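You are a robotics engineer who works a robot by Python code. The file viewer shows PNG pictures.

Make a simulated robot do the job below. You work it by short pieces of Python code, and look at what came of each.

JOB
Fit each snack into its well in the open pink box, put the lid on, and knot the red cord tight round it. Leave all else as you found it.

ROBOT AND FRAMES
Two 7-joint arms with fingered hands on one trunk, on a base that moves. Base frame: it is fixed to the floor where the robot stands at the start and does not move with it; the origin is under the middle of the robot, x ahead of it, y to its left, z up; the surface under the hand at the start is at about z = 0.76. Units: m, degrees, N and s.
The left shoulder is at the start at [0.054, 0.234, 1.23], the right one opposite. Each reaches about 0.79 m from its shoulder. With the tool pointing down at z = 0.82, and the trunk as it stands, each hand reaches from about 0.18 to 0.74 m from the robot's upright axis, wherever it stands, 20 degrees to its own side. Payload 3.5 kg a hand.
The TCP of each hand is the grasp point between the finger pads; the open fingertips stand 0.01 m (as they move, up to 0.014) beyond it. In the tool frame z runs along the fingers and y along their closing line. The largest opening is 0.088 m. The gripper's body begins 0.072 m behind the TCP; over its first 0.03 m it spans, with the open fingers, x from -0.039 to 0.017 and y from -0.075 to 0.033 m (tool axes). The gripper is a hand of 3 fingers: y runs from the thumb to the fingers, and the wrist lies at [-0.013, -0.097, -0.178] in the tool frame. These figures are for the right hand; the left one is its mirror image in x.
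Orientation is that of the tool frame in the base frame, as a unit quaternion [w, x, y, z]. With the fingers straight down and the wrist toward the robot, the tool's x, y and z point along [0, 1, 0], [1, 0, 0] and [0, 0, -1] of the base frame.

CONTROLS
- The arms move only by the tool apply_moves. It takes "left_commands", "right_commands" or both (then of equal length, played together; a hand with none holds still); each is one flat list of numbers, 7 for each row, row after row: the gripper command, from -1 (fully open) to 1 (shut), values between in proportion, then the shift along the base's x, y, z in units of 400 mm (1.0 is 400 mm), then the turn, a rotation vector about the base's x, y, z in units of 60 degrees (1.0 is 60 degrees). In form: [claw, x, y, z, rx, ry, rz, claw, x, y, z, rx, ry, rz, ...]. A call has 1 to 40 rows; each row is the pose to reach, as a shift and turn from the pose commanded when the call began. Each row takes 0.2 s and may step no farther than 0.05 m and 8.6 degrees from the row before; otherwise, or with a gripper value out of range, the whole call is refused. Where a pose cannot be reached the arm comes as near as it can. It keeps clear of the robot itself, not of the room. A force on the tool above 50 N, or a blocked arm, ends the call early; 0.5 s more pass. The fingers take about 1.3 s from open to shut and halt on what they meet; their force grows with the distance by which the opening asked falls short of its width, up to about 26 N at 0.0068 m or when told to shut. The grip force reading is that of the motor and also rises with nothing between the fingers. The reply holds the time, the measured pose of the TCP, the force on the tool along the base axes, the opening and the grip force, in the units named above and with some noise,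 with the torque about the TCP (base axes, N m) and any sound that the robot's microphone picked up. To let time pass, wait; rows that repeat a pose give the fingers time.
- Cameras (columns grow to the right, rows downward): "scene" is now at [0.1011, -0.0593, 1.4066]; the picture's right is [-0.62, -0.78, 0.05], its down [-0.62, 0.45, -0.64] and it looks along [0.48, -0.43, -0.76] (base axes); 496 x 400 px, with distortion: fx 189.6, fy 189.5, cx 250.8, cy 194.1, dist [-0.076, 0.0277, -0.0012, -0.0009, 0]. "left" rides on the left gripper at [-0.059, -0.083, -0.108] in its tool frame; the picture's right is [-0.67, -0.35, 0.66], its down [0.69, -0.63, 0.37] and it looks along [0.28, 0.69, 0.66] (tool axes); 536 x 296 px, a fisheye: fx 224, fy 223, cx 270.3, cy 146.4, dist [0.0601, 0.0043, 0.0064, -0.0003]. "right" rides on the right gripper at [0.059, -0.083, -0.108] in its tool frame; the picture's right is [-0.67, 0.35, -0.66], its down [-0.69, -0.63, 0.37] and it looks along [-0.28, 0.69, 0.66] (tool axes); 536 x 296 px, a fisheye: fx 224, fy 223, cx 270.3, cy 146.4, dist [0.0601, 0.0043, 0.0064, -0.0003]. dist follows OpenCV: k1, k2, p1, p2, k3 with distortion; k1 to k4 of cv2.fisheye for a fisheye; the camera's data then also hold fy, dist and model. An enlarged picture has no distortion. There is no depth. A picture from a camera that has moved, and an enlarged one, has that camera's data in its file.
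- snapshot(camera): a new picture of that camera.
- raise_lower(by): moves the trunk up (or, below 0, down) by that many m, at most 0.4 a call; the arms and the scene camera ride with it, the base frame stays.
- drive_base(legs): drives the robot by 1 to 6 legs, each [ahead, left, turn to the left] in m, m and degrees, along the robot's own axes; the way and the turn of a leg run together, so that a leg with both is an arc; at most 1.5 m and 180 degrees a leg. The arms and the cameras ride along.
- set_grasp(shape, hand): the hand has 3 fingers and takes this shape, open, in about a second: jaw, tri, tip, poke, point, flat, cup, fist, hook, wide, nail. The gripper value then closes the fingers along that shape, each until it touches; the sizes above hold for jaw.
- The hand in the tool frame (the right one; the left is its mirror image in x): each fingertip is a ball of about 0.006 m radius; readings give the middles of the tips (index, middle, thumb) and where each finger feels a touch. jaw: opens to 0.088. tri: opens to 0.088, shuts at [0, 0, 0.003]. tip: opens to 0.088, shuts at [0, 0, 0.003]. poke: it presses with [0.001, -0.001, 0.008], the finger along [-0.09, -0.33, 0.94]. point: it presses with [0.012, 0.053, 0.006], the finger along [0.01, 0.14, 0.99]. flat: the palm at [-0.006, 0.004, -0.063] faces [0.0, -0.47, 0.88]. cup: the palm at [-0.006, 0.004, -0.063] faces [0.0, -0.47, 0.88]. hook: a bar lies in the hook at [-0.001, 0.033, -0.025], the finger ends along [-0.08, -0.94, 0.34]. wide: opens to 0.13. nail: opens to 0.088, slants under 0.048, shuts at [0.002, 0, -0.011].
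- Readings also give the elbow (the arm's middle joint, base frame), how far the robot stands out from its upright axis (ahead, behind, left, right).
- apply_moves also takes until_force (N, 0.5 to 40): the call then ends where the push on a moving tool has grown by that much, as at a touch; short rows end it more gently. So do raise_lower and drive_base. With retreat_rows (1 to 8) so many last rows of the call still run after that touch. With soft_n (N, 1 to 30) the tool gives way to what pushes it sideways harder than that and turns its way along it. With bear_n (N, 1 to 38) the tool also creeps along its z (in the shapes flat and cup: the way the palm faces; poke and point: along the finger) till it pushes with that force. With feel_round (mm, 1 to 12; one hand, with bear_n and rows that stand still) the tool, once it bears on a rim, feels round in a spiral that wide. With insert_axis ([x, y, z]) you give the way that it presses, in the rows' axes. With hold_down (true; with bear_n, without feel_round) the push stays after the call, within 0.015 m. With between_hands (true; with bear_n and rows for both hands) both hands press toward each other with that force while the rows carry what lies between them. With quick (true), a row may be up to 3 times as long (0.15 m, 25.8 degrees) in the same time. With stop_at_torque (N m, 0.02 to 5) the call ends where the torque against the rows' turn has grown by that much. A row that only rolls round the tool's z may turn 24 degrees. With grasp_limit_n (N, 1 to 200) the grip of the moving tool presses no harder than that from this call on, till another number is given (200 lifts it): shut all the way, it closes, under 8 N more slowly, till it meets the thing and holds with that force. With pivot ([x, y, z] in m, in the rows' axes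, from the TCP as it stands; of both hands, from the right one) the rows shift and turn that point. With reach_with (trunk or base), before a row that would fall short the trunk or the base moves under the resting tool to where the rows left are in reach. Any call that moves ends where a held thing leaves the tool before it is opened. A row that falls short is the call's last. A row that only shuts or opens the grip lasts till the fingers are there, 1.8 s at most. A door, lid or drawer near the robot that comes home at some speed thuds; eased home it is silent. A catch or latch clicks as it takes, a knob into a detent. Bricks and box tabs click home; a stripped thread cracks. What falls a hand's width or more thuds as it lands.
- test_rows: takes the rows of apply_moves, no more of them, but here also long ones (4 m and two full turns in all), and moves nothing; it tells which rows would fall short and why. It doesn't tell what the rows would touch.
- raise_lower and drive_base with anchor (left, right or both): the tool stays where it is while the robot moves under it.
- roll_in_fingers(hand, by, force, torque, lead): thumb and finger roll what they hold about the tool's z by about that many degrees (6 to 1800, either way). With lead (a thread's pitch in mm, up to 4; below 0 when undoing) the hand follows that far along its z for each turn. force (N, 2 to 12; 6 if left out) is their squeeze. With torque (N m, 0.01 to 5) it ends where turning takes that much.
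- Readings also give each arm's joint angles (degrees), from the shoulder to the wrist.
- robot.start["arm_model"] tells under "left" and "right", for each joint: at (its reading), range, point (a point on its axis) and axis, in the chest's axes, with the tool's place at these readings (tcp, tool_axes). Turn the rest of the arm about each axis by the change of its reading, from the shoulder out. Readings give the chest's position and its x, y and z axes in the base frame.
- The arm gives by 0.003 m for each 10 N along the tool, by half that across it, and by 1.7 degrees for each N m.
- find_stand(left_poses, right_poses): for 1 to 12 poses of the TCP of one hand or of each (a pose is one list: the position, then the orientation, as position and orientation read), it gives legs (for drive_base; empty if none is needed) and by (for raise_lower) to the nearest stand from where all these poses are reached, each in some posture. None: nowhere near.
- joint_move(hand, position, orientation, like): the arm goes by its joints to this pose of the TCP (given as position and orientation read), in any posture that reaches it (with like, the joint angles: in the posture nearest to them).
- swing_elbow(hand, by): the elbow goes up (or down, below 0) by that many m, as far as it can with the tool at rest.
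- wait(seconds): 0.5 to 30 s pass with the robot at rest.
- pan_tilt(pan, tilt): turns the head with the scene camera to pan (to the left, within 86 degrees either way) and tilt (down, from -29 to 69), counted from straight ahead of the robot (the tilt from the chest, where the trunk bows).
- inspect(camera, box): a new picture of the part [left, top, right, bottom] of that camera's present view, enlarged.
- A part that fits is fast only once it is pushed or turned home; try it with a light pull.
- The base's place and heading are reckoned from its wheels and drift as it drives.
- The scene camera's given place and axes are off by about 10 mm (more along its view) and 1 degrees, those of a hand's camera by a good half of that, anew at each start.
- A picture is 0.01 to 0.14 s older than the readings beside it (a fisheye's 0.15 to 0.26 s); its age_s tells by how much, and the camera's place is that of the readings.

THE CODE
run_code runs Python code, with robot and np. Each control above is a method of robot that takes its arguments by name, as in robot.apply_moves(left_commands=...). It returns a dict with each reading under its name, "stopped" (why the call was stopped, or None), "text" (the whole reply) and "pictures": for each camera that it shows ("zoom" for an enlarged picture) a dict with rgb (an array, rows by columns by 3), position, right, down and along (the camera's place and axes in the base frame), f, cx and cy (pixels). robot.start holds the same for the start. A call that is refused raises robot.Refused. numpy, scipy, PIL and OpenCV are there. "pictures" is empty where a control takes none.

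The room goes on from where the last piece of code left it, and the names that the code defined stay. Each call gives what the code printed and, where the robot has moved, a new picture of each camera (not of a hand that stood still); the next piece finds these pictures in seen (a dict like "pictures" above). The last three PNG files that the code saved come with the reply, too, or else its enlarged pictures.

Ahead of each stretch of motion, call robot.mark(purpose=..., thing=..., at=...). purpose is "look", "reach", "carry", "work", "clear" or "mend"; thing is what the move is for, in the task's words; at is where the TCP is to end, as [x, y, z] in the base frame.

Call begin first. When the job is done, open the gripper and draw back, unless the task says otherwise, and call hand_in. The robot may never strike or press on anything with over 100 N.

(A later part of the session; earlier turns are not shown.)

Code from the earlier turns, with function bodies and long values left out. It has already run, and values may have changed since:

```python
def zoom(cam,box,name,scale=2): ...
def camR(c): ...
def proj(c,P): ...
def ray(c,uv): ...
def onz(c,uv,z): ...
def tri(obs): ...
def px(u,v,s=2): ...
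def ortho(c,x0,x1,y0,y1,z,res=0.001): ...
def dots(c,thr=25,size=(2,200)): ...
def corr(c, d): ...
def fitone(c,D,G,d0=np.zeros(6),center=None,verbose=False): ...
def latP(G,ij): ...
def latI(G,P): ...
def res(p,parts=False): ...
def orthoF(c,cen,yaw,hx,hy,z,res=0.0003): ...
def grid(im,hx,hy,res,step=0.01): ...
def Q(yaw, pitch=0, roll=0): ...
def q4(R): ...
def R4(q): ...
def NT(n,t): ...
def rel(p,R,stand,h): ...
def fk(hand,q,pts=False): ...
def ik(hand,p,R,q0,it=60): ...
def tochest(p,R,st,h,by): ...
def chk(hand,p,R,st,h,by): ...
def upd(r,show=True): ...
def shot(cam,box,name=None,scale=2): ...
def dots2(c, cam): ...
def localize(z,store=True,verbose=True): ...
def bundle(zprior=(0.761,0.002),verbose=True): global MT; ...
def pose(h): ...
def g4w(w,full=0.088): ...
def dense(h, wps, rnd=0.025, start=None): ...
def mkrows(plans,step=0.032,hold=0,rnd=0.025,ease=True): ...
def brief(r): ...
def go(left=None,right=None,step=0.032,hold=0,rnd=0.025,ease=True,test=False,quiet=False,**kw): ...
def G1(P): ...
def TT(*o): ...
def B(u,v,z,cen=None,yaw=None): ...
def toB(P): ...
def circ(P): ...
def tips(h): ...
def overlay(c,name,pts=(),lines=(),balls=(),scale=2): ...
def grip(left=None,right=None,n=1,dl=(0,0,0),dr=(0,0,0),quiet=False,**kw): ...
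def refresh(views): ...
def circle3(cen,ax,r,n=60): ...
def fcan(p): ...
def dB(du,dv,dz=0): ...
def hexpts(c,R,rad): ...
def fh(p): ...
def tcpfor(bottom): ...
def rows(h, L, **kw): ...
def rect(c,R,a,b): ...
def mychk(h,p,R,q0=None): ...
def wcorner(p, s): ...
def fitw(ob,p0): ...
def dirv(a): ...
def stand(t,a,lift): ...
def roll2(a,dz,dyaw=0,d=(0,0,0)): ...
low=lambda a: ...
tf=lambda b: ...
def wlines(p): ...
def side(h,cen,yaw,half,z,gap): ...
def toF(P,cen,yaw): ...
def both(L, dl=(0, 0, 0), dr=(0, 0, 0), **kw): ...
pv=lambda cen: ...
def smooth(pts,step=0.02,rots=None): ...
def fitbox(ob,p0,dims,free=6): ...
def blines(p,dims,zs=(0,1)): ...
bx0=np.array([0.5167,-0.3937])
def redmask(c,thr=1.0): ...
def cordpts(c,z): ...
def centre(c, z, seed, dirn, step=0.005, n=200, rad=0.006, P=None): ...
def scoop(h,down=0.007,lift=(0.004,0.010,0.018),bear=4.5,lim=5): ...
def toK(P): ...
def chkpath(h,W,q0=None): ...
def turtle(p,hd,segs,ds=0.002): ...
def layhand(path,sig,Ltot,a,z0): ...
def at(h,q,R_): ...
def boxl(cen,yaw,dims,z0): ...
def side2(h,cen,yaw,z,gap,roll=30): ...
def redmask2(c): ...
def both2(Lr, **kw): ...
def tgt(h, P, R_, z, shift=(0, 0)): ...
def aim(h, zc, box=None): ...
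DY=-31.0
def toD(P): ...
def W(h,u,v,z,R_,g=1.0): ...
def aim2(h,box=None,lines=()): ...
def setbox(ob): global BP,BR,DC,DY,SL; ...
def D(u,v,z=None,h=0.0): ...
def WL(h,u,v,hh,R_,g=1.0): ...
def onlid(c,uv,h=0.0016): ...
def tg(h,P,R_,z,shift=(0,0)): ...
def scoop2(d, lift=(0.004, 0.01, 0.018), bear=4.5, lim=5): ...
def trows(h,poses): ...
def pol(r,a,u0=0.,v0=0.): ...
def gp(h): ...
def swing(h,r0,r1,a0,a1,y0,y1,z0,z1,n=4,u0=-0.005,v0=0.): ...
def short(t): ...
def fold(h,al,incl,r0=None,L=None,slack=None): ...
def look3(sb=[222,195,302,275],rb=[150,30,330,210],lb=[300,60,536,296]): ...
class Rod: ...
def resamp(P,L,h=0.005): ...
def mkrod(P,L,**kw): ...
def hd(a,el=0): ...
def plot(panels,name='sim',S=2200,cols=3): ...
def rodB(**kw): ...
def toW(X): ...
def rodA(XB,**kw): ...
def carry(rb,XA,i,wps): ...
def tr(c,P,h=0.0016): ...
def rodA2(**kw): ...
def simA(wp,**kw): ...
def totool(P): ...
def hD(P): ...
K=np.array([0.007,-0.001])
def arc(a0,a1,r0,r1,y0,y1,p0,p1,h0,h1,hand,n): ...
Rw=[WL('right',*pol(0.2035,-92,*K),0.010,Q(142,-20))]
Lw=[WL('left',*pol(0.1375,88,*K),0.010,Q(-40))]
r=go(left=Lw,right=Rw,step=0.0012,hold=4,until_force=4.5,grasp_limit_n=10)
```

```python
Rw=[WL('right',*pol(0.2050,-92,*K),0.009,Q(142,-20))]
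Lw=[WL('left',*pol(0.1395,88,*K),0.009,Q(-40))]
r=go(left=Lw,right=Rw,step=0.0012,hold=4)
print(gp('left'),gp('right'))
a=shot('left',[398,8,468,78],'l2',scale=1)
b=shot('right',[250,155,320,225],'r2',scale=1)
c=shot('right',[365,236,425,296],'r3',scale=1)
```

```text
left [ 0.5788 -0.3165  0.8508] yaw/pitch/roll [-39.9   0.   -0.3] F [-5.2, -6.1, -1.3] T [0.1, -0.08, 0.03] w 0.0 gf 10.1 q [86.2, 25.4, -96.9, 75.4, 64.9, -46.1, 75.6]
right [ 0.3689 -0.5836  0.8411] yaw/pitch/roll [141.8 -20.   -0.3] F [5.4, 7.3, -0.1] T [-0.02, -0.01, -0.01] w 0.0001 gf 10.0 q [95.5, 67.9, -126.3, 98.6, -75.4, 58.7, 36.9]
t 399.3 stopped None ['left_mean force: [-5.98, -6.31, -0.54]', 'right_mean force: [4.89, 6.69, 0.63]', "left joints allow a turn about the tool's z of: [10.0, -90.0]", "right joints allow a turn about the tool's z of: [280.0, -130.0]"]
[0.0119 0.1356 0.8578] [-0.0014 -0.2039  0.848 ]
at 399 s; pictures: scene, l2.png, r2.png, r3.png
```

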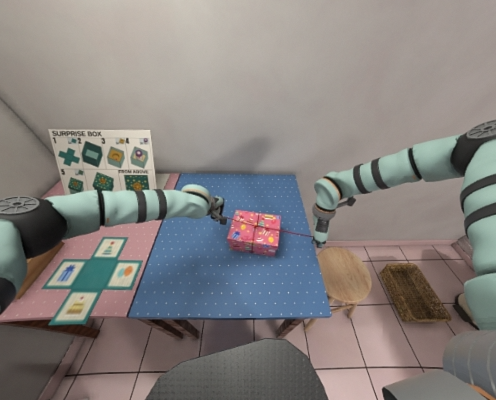

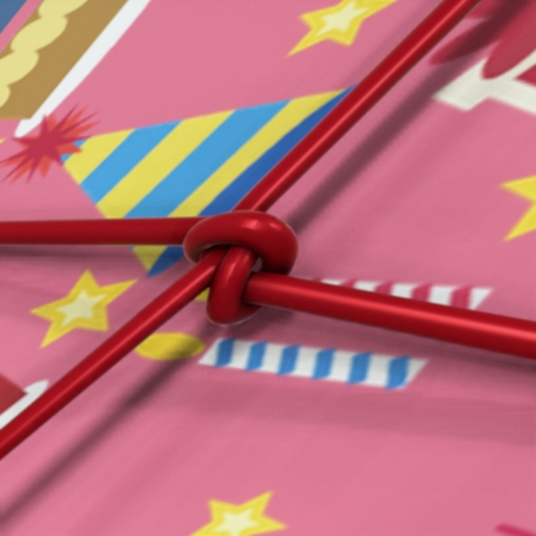

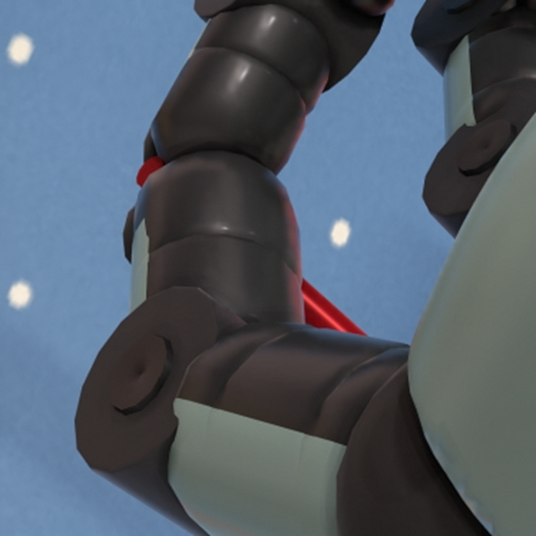

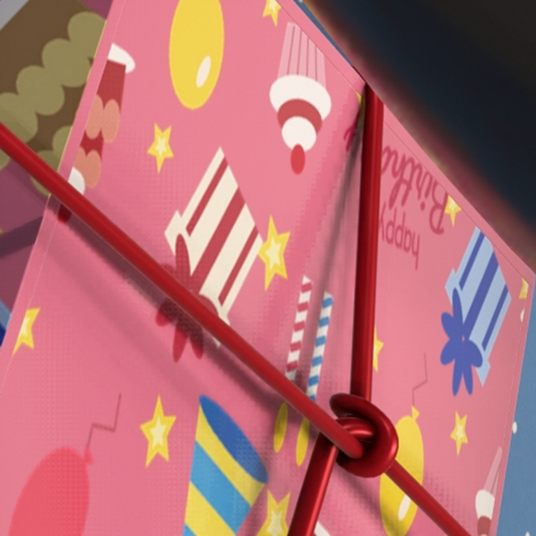

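```python
robot.mark(purpose='carry',thing='red cord',at=[float(x) for x in D(*pol(0.186,-92,*K),h=-0.03)])
Rw=[WL('right',*pol(0.199,-92,*K),0.004,Q(142,-19)),WL('right',*pol(0.186,-92,*K),-0.03,Q(142,-10))]
Lw=[WL('left',*pol(0.134,88,*K),0.007,Q(-40)),WL('left',*pol(0.129,88,*K),-0.002,Q(-40))]
r=go(left=Lw,right=Rw,step=0.008,rnd=0.004,test=True)
if 'every row' in str(r):
    r=go(left=Lw,right=Rw,step=0.008,rnd=0.004,hold=2)
    print(gp('left'),gp('right'))
    a=shot('left',[385,0,475,90],'l2',scale=1)
    cs=shot('scene',[220,195,325,275],'s3',scale=2)
    cs2=shot('scene',[238,208,288,258],'s4',scale=2)
```

```text
8 rows: every row is in reach
left fingertips at the last pose, as now bent (base frame): [[0.574, -0.325, 0.85], [0.579, -0.314, 0.888], [0.569, -0.318, 0.851]]
right fingertips at the last pose, as now bent (base frame): [[0.372, -0.574, 0.81], [0.378, -0.563, 0.849], [0.381, -0.577, 0.812]]
left [ 0.576  -0.3194  0.8391] yaw/pitch/roll [-39.9   0.1   0.3] F [-0.2, -1.1, -1.0] T [-0.01, 0.0, -0.02] w 0.0 gf 10.1 q [85.0, 24.0, -96.9, 74.4, 62.8, -46.5, 76.9]
right [ 0.3791 -0.5726  0.801 ] yaw/pitch/roll [142.3 -10.1   0.2] F [-0.4, 0.7, 0.7] T [-0.04, 0.0, 0.01] w 0.0001 gf 9.6 q [86.6, 59.0, -121.8, 82.7, -66.6, 69.1, 22.1]
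t 401.4 stopped None ['left_mean force: [-0.1, 0.27, 0.27]', 'right_mean force: [0.6, 0.66, -0.18]', "left joints allow a turn about the tool's z of: [10.0, -80.0]", "right joints allow a turn about the tool's z of: [210.0, -150.0]"]
[0.0114 0.1316 0.8461] [ 0.0016 -0.189   0.8081]
at 401 s; pictures: scene, right, left, l2.png, s3.png, s4.png
```

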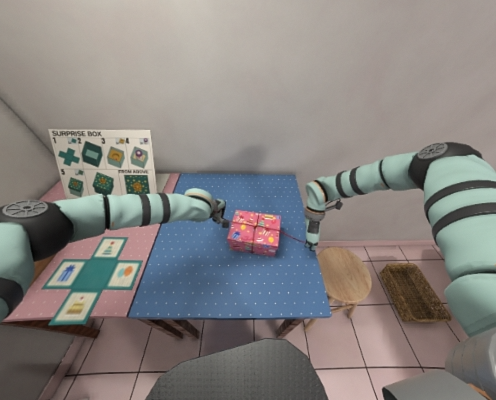

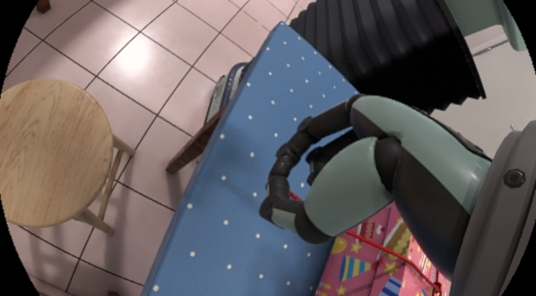

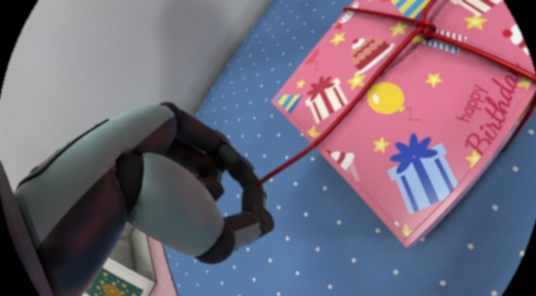

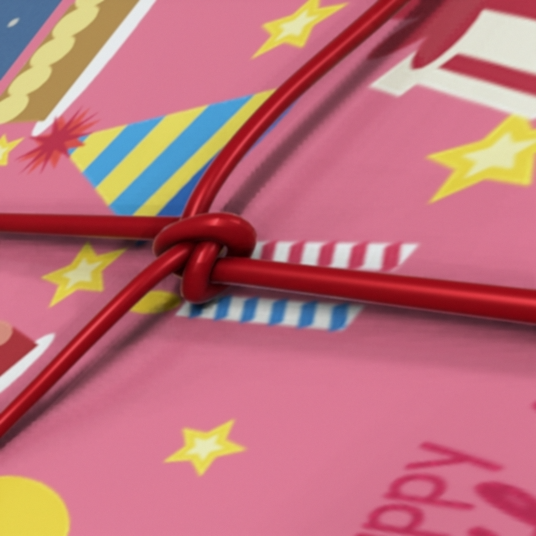

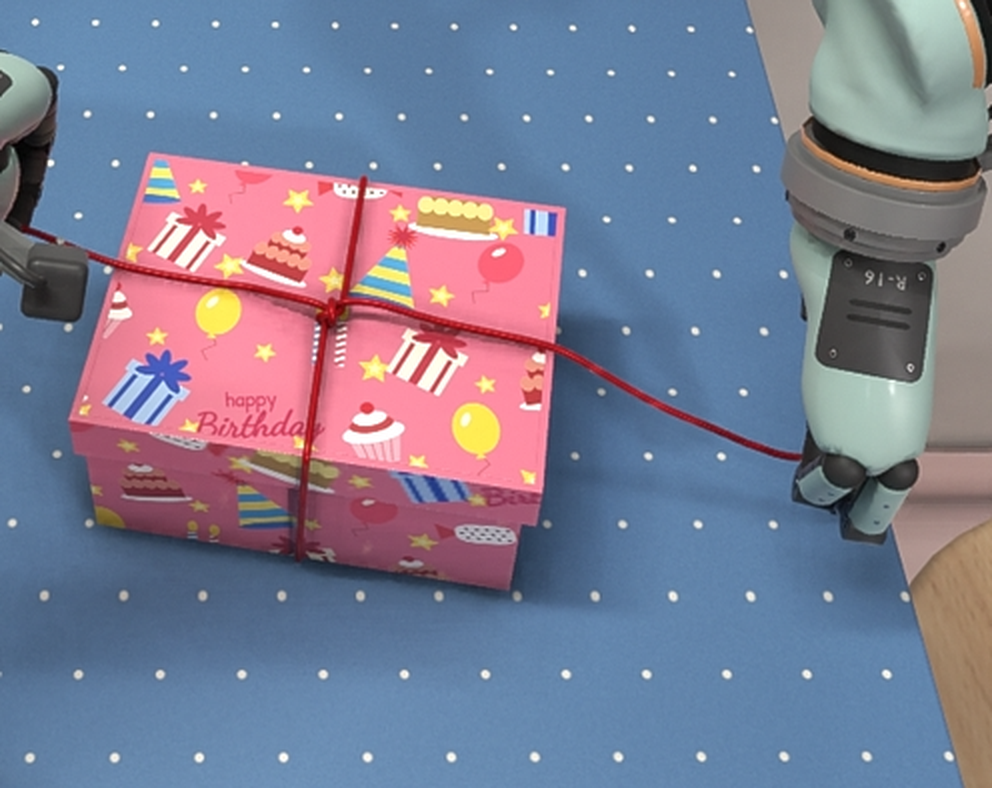

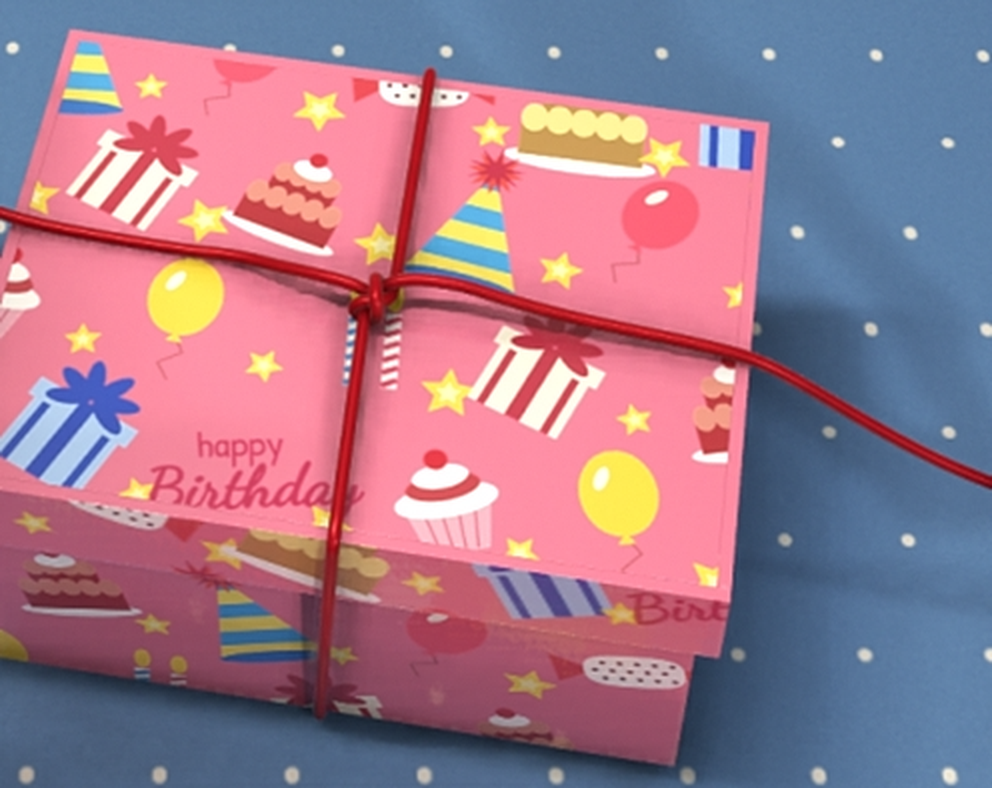

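```python
robot.mark(purpose='clear',thing='red cord',at=[float(x) for x in D(0.0,-0.235,h=0.10)])
r=grip(left=g4w(0.03),right=g4w(0.03),n=1,grasp_limit_n=8)
go_=g4w(0.04)
Rw=[WL('right',*pol(0.212,-92,*K),-0.012,Q(141,-8),go_),WL('right',*pol(0.232,-92,*K),0.04,Q(135,-4),g4w(0.06)),WL('right',*pol(0.235,-95,*K),0.10,Q(128,0),-1.0)]
Lw=[WL('left',*pol(0.158,88,*K),0.016,Q(-40),go_),WL('left',*pol(0.185,90,*K),0.055,Q(-40),g4w(0.06)),WL('left',*pol(0.195,94,*K),0.10,Q(-40),-1.0)]
a=shot('left',[200,90,360,250],'l2',scale=1)
b=shot('right',[220,120,380,280],'r2',scale=1)
cs=shot('scene',[205,190,330,280],'s3',scale=2)
print(go(left=Lw,right=Rw,step=0.025,test=True))
```

```text
left [ 0.5758 -0.3195  0.8391] yaw/pitch/roll [-39.9   0.1   0.3] F [0.2, -0.2, -0.6] T [0.01, -0.02, 0.03] w 0.0303 gf 0.0 q [85.0, 24.0, -96.9, 74.4, 62.8, -46.5, 76.9]
right [ 0.3791 -0.5727  0.8011] yaw/pitch/roll [142.3 -10.1   0.2] F [0.1, -0.5, -0.3] T [-0.02, 0.0, 0.0] w 0.0301 gf 0.0 q [86.6, 59.0, -121.8, 82.7, -66.6, 69.1, 22.2]
t 402.4 stopped None ['left_mean force: [-0.08, 0.04, -0.14]', 'right_mean force: [0.11, 0.0, -0.08]', "left joints allow a turn about the tool's z of: [10.0, -80.0]", "right joints allow a turn about the tool's z of: [210.0, -150.0]"]
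8 rows: every row is in reach
left fingertips at the last pose, as now bent (base frame): [[0.614, -0.274, 0.955], [0.6, -0.251, 0.983], [0.58, -0.246, 0.955]]
right fingertips at the last pose, as now bent (base frame): [[0.326, -0.585, 0.939], [0.347, -0.599, 0.969], [0.352, -0.619, 0.94]]
{'stopped': None, 'text': 'every row is in reach\nleft fingertips at the last pose, as now bent (base frame): [[0.614, -0.274, 0.955], [0.6, -0.251, 0.983], [0.58, -0.246, 0.955]]\nright fingertips at the last pose, as now bent (base frame): [[0.326, -0.585, 0.939], [0.347, -0.599, 0.969], [0.352, -0.619, 0.94]]', 'every row is in reach': '', 'left fingertips at the last pose, as now bent (base frame)': [[0.614, -0.274, 0.955], [0.6, -0.251, 0.983], [0.58, -0.246, 0.955]], 'right fingertips at the last pose, as now bent (base frame)': [[0.326, -0.585, 0.939], [0.347, -0.599, 0.969], [0.352, -0.619, 0.94]], 'pictures': {}}
at 404 s; pictures: scene, right, left, l2.png, r2.png, s3.png
```

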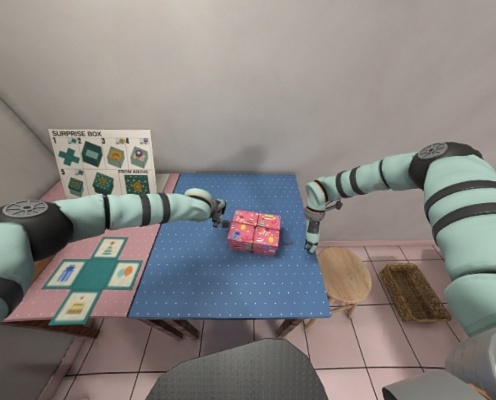

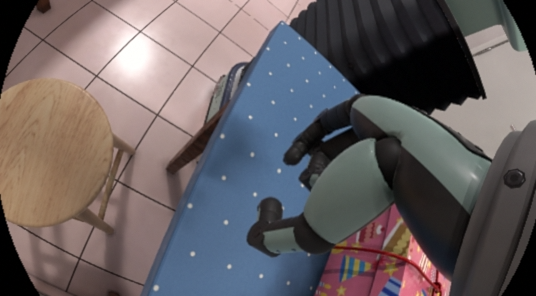

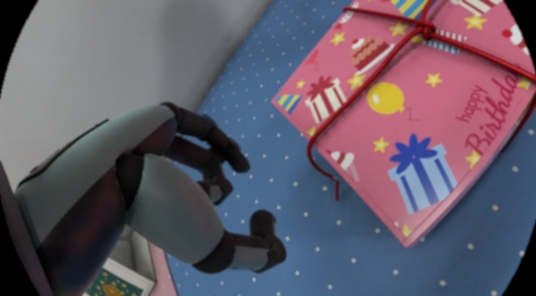

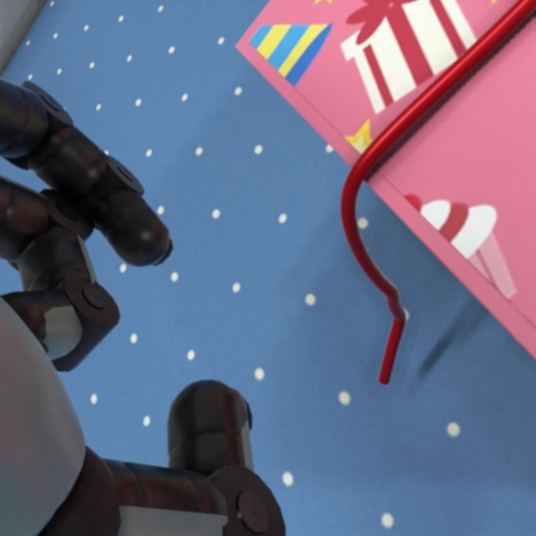

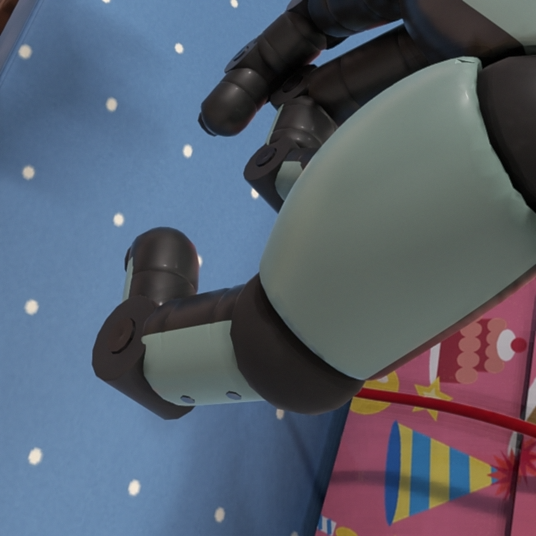

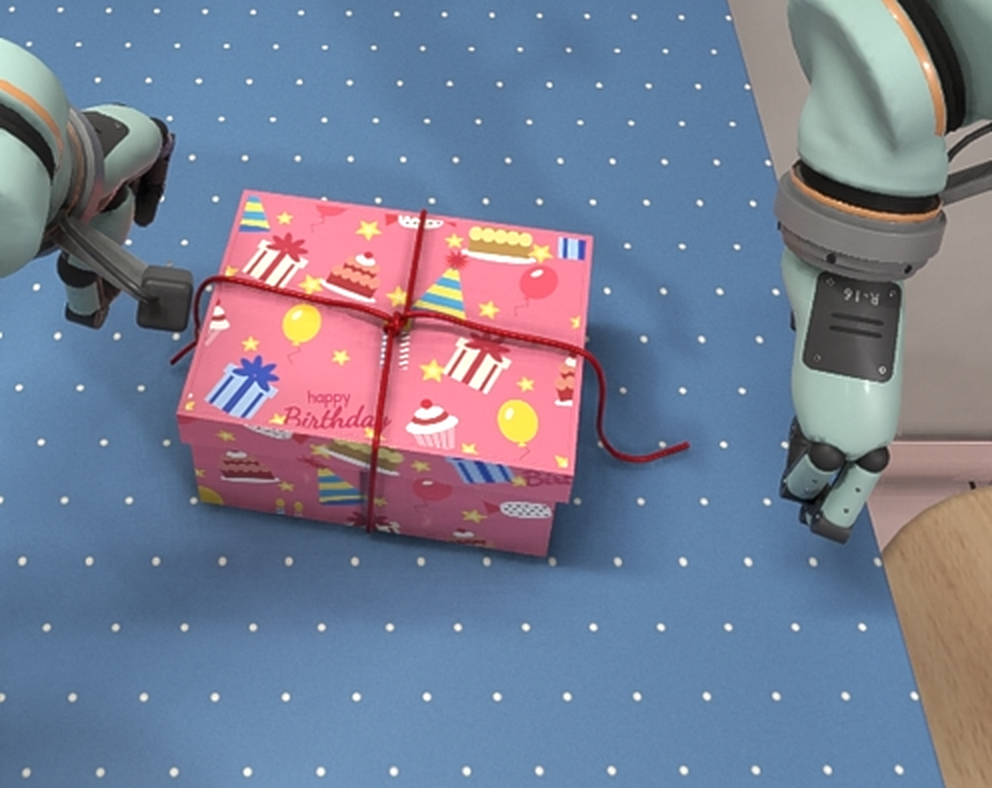

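```python
Rw=[WL('right',*pol(0.21,-92,*K),0.03,Q(138,-6),g4w(0.055)),WL('right',*pol(0.225,-94,*K),0.11,Q(132,0),-1.0)]
Lw=[WL('left',*pol(0.165,89,*K),0.045,Q(-40),g4w(0.055)),WL('left',*pol(0.195,92,*K),0.11,Q(-40),-1.0)]
t=go(left=Lw,right=Rw,step=0.028,test=True)
if 'every row' in str(t):
    r=go(left=Lw,right=Rw,step=0.028,hold=2)
    cs=shot('scene',[215,198,305,268],'s3',scale=2)
    cs2=shot('scene',[240,210,284,256],'s4',scale=2)
    a=shot('left',[300,60,536,296],'l2',scale=2)
```

```text
7 rows: every row is in reach
left fingertips at the last pose, as now bent (base frame): [[0.619, -0.278, 0.965], [0.606, -0.255, 0.993], [0.586, -0.25, 0.965]]
right fingertips at the last pose, as now bent (base frame): [[0.334, -0.581, 0.949], [0.356, -0.593, 0.979], [0.363, -0.613, 0.95]]
left [ 0.605  -0.2634  0.9536] yaw/pitch/roll [-39.9  -0.3   0.1] F [0.0, 0.1, -0.6] T [0.02, 0.01, 0.0] w 0.0778 gf 0.0 q [95.8, 40.3, -95.4, 87.1, 79.9, -49.5, 67.0]
right [ 0.3474 -0.5935  0.939 ] yaw/pitch/roll [131.9   0.3   0.1] F [0.2, -1.2, 0.3] T [-0.03, -0.01, 0.04] w 0.0821 gf 0.0 q [101.3, 75.1, -123.9, 89.9, -64.0, 92.3, 17.0]
t 406.4 stopped None ['left_mean force: [0.24, 0.12, 0.2]', 'right_mean force: [0.01, -0.04, 0.32]', "left joints allow a turn about the tool's z of: [80.0, -110.0]", "right joints allow a turn about the tool's z of: [90.0, -180.0]"]
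at 411 s; pictures: scene, right, left, s3.png, s4.png, l2.png
```

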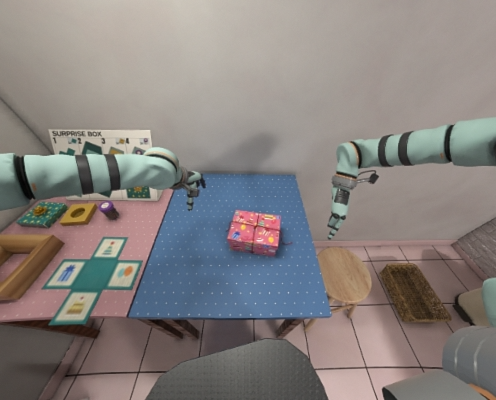

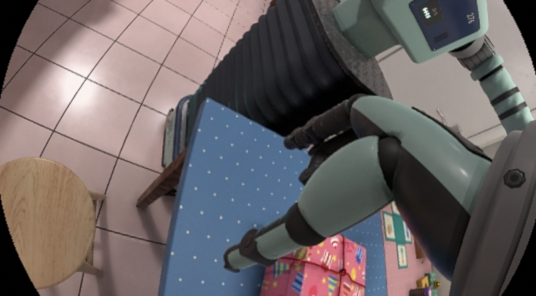

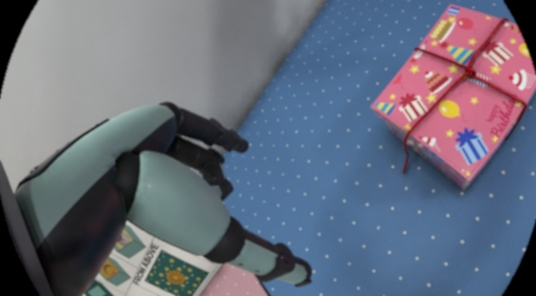

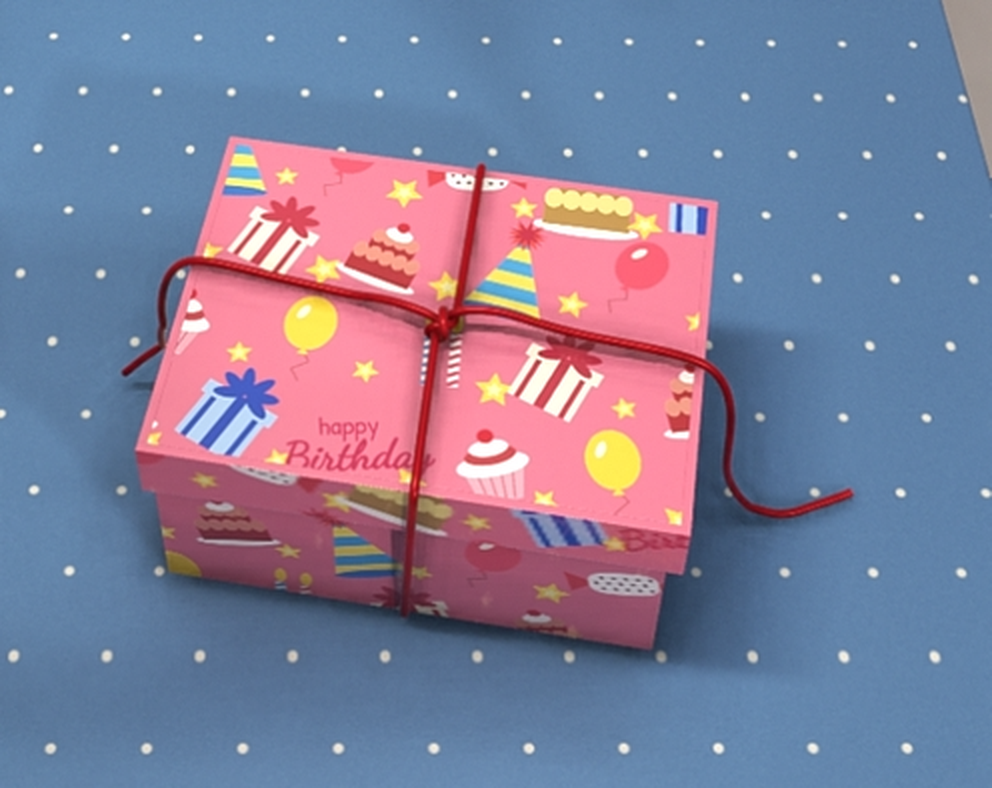

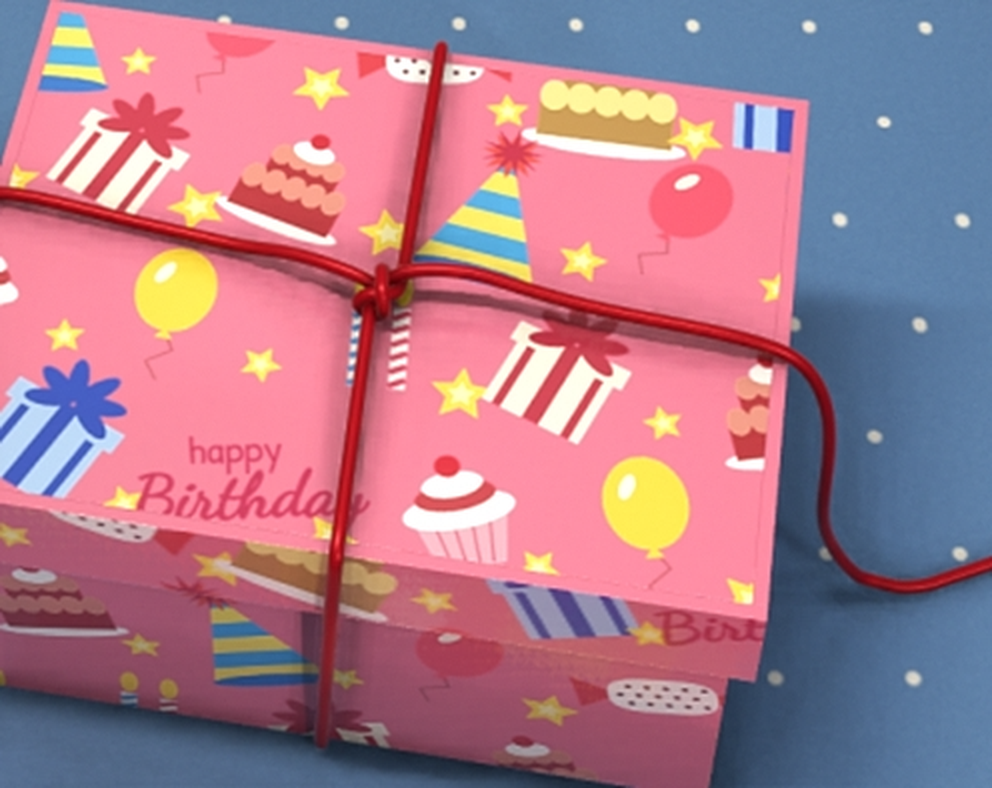

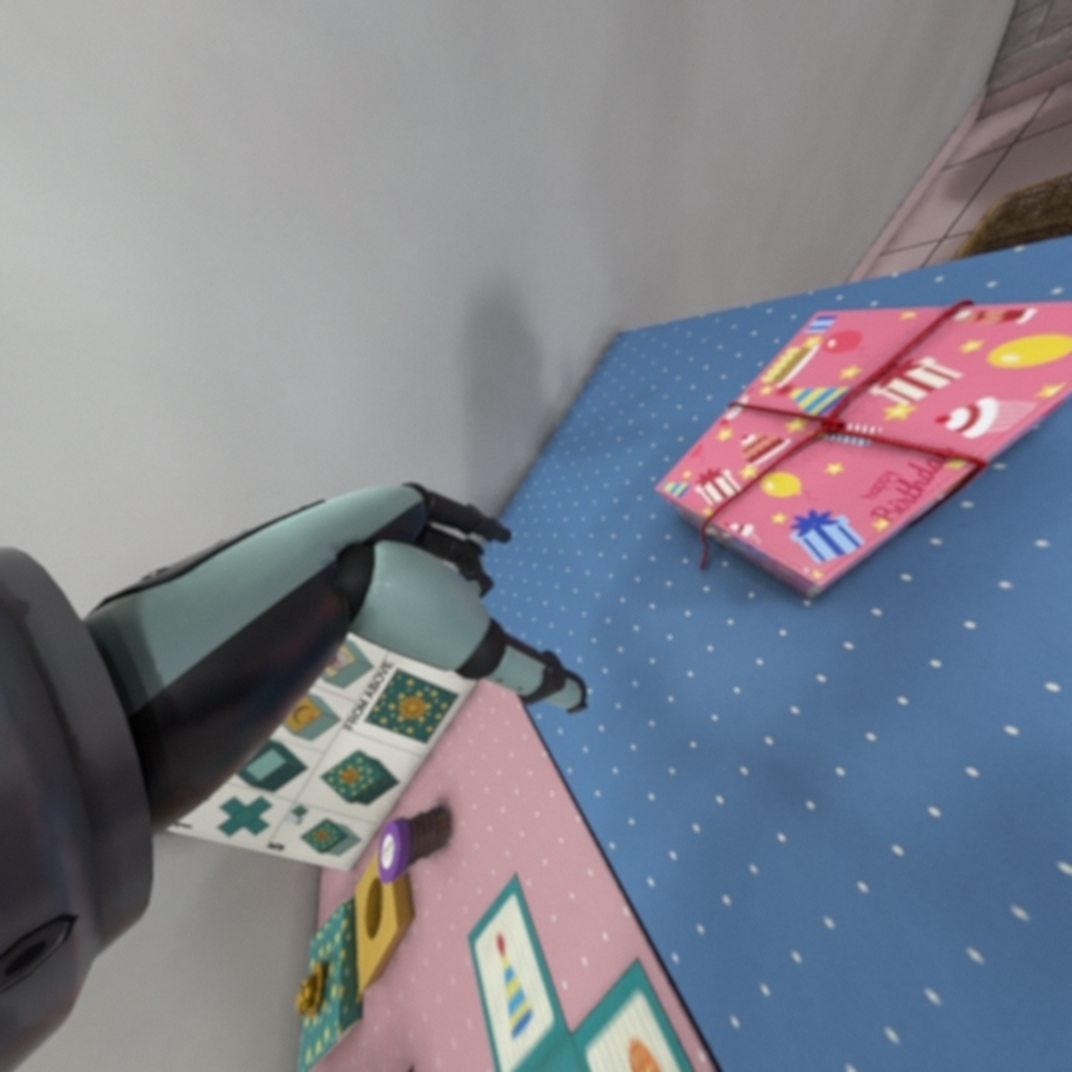

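```python
before=cs2
w=robot.wait(seconds=6)
after=shot('scene',[240,210,284,256],'s4',scale=2)
a_=before['rgb'].astype(int); b_=after['rgb'].astype(int)
def red(x): return (x[...,0]>90)&(x[...,1]<45)&(x[...,2]<60)
ra,rb=red(a_),red(b_)
print('red px',ra.sum(),rb.sum(),'differ',(ra^rb).sum())
full=shot('scene',[215,198,305,268],'s3',scale=2)
sc=full['rgb'].shape[1]/992
cor=[(231,137),(717,201),(686,535),(136,449)]
P=np.array([onlid(full,(x*sc,y*sc),h=0.0)[0] for x,y in cor]); print(P.round(4))
c=P.mean(0); cb=D(c[0],c[1]); print('centre',cb,'offset',np.linalg.norm(cb[:2]-np.array(bx0)[:2]))
e=(P[0]+P[3]-P[1]-P[2])[:2]; print('yaw',DY+np.degrees(np.arctan2(e[1],e[0]))-90)
k=shot('left',[440,45,500,105],'l2',scale=1)
```

```text
red px 5705 5674 differ 181
[[ 0.0548  0.0883  0.8473]
 [ 0.0639 -0.0773  0.8421]
 [-0.0622 -0.0769  0.8417]
 [-0.0681  0.0883  0.8469]]
centre [ 0.4884 -0.4139  0.8445] offset 0.034760278588950345
yaw -33.367526135405384
at 423 s; pictures: scene, s4.png, s3.png, l2.png
```

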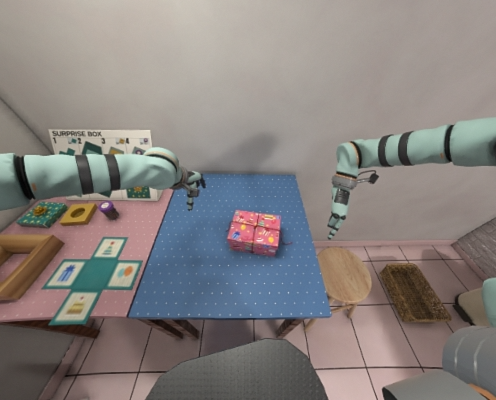

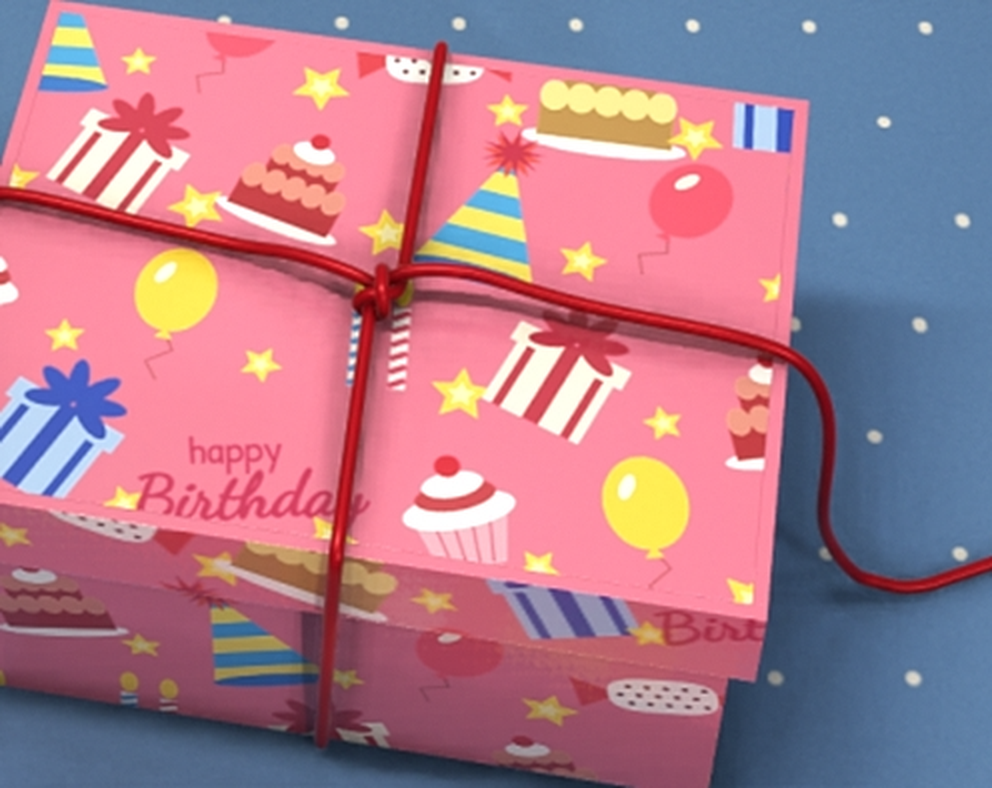

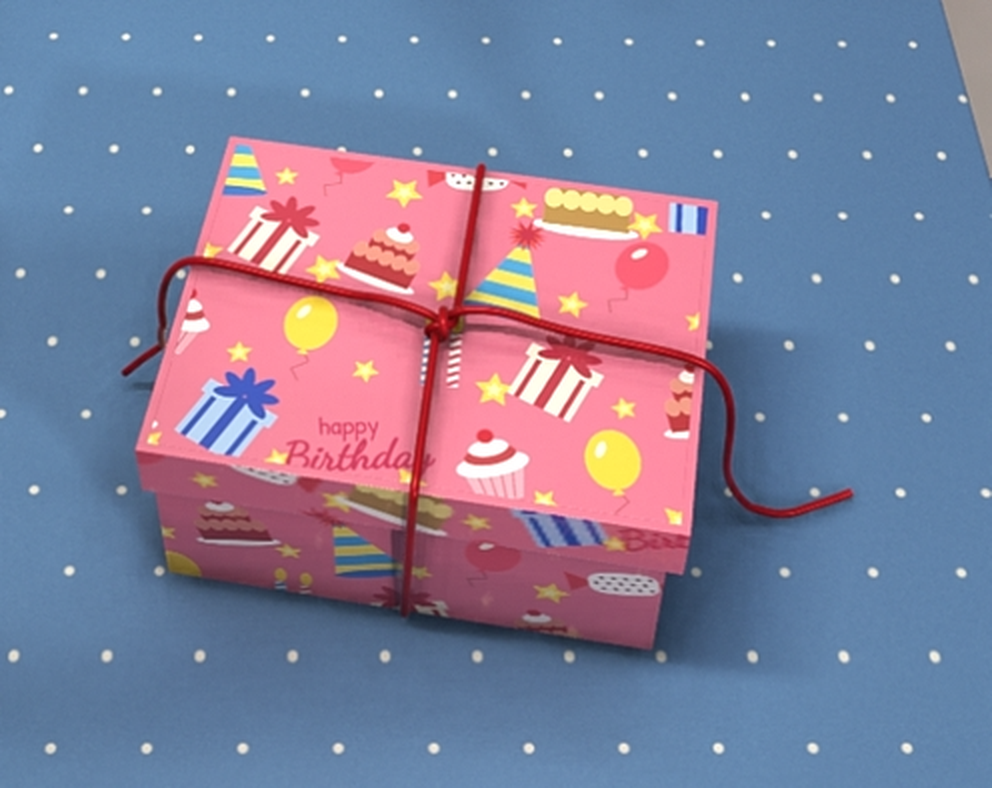

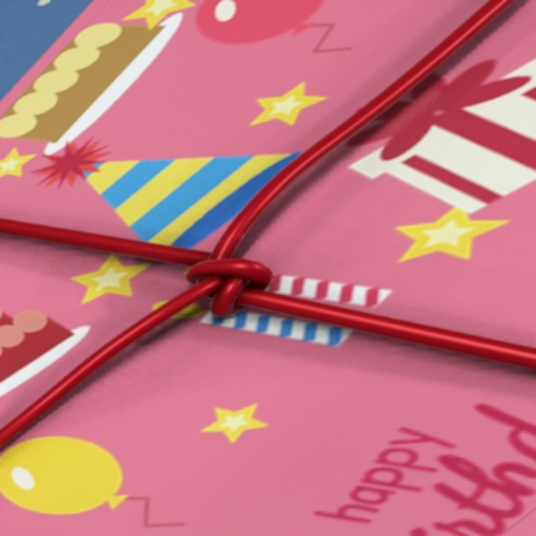

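Request:
hand_in()

```text
Handed in.
```

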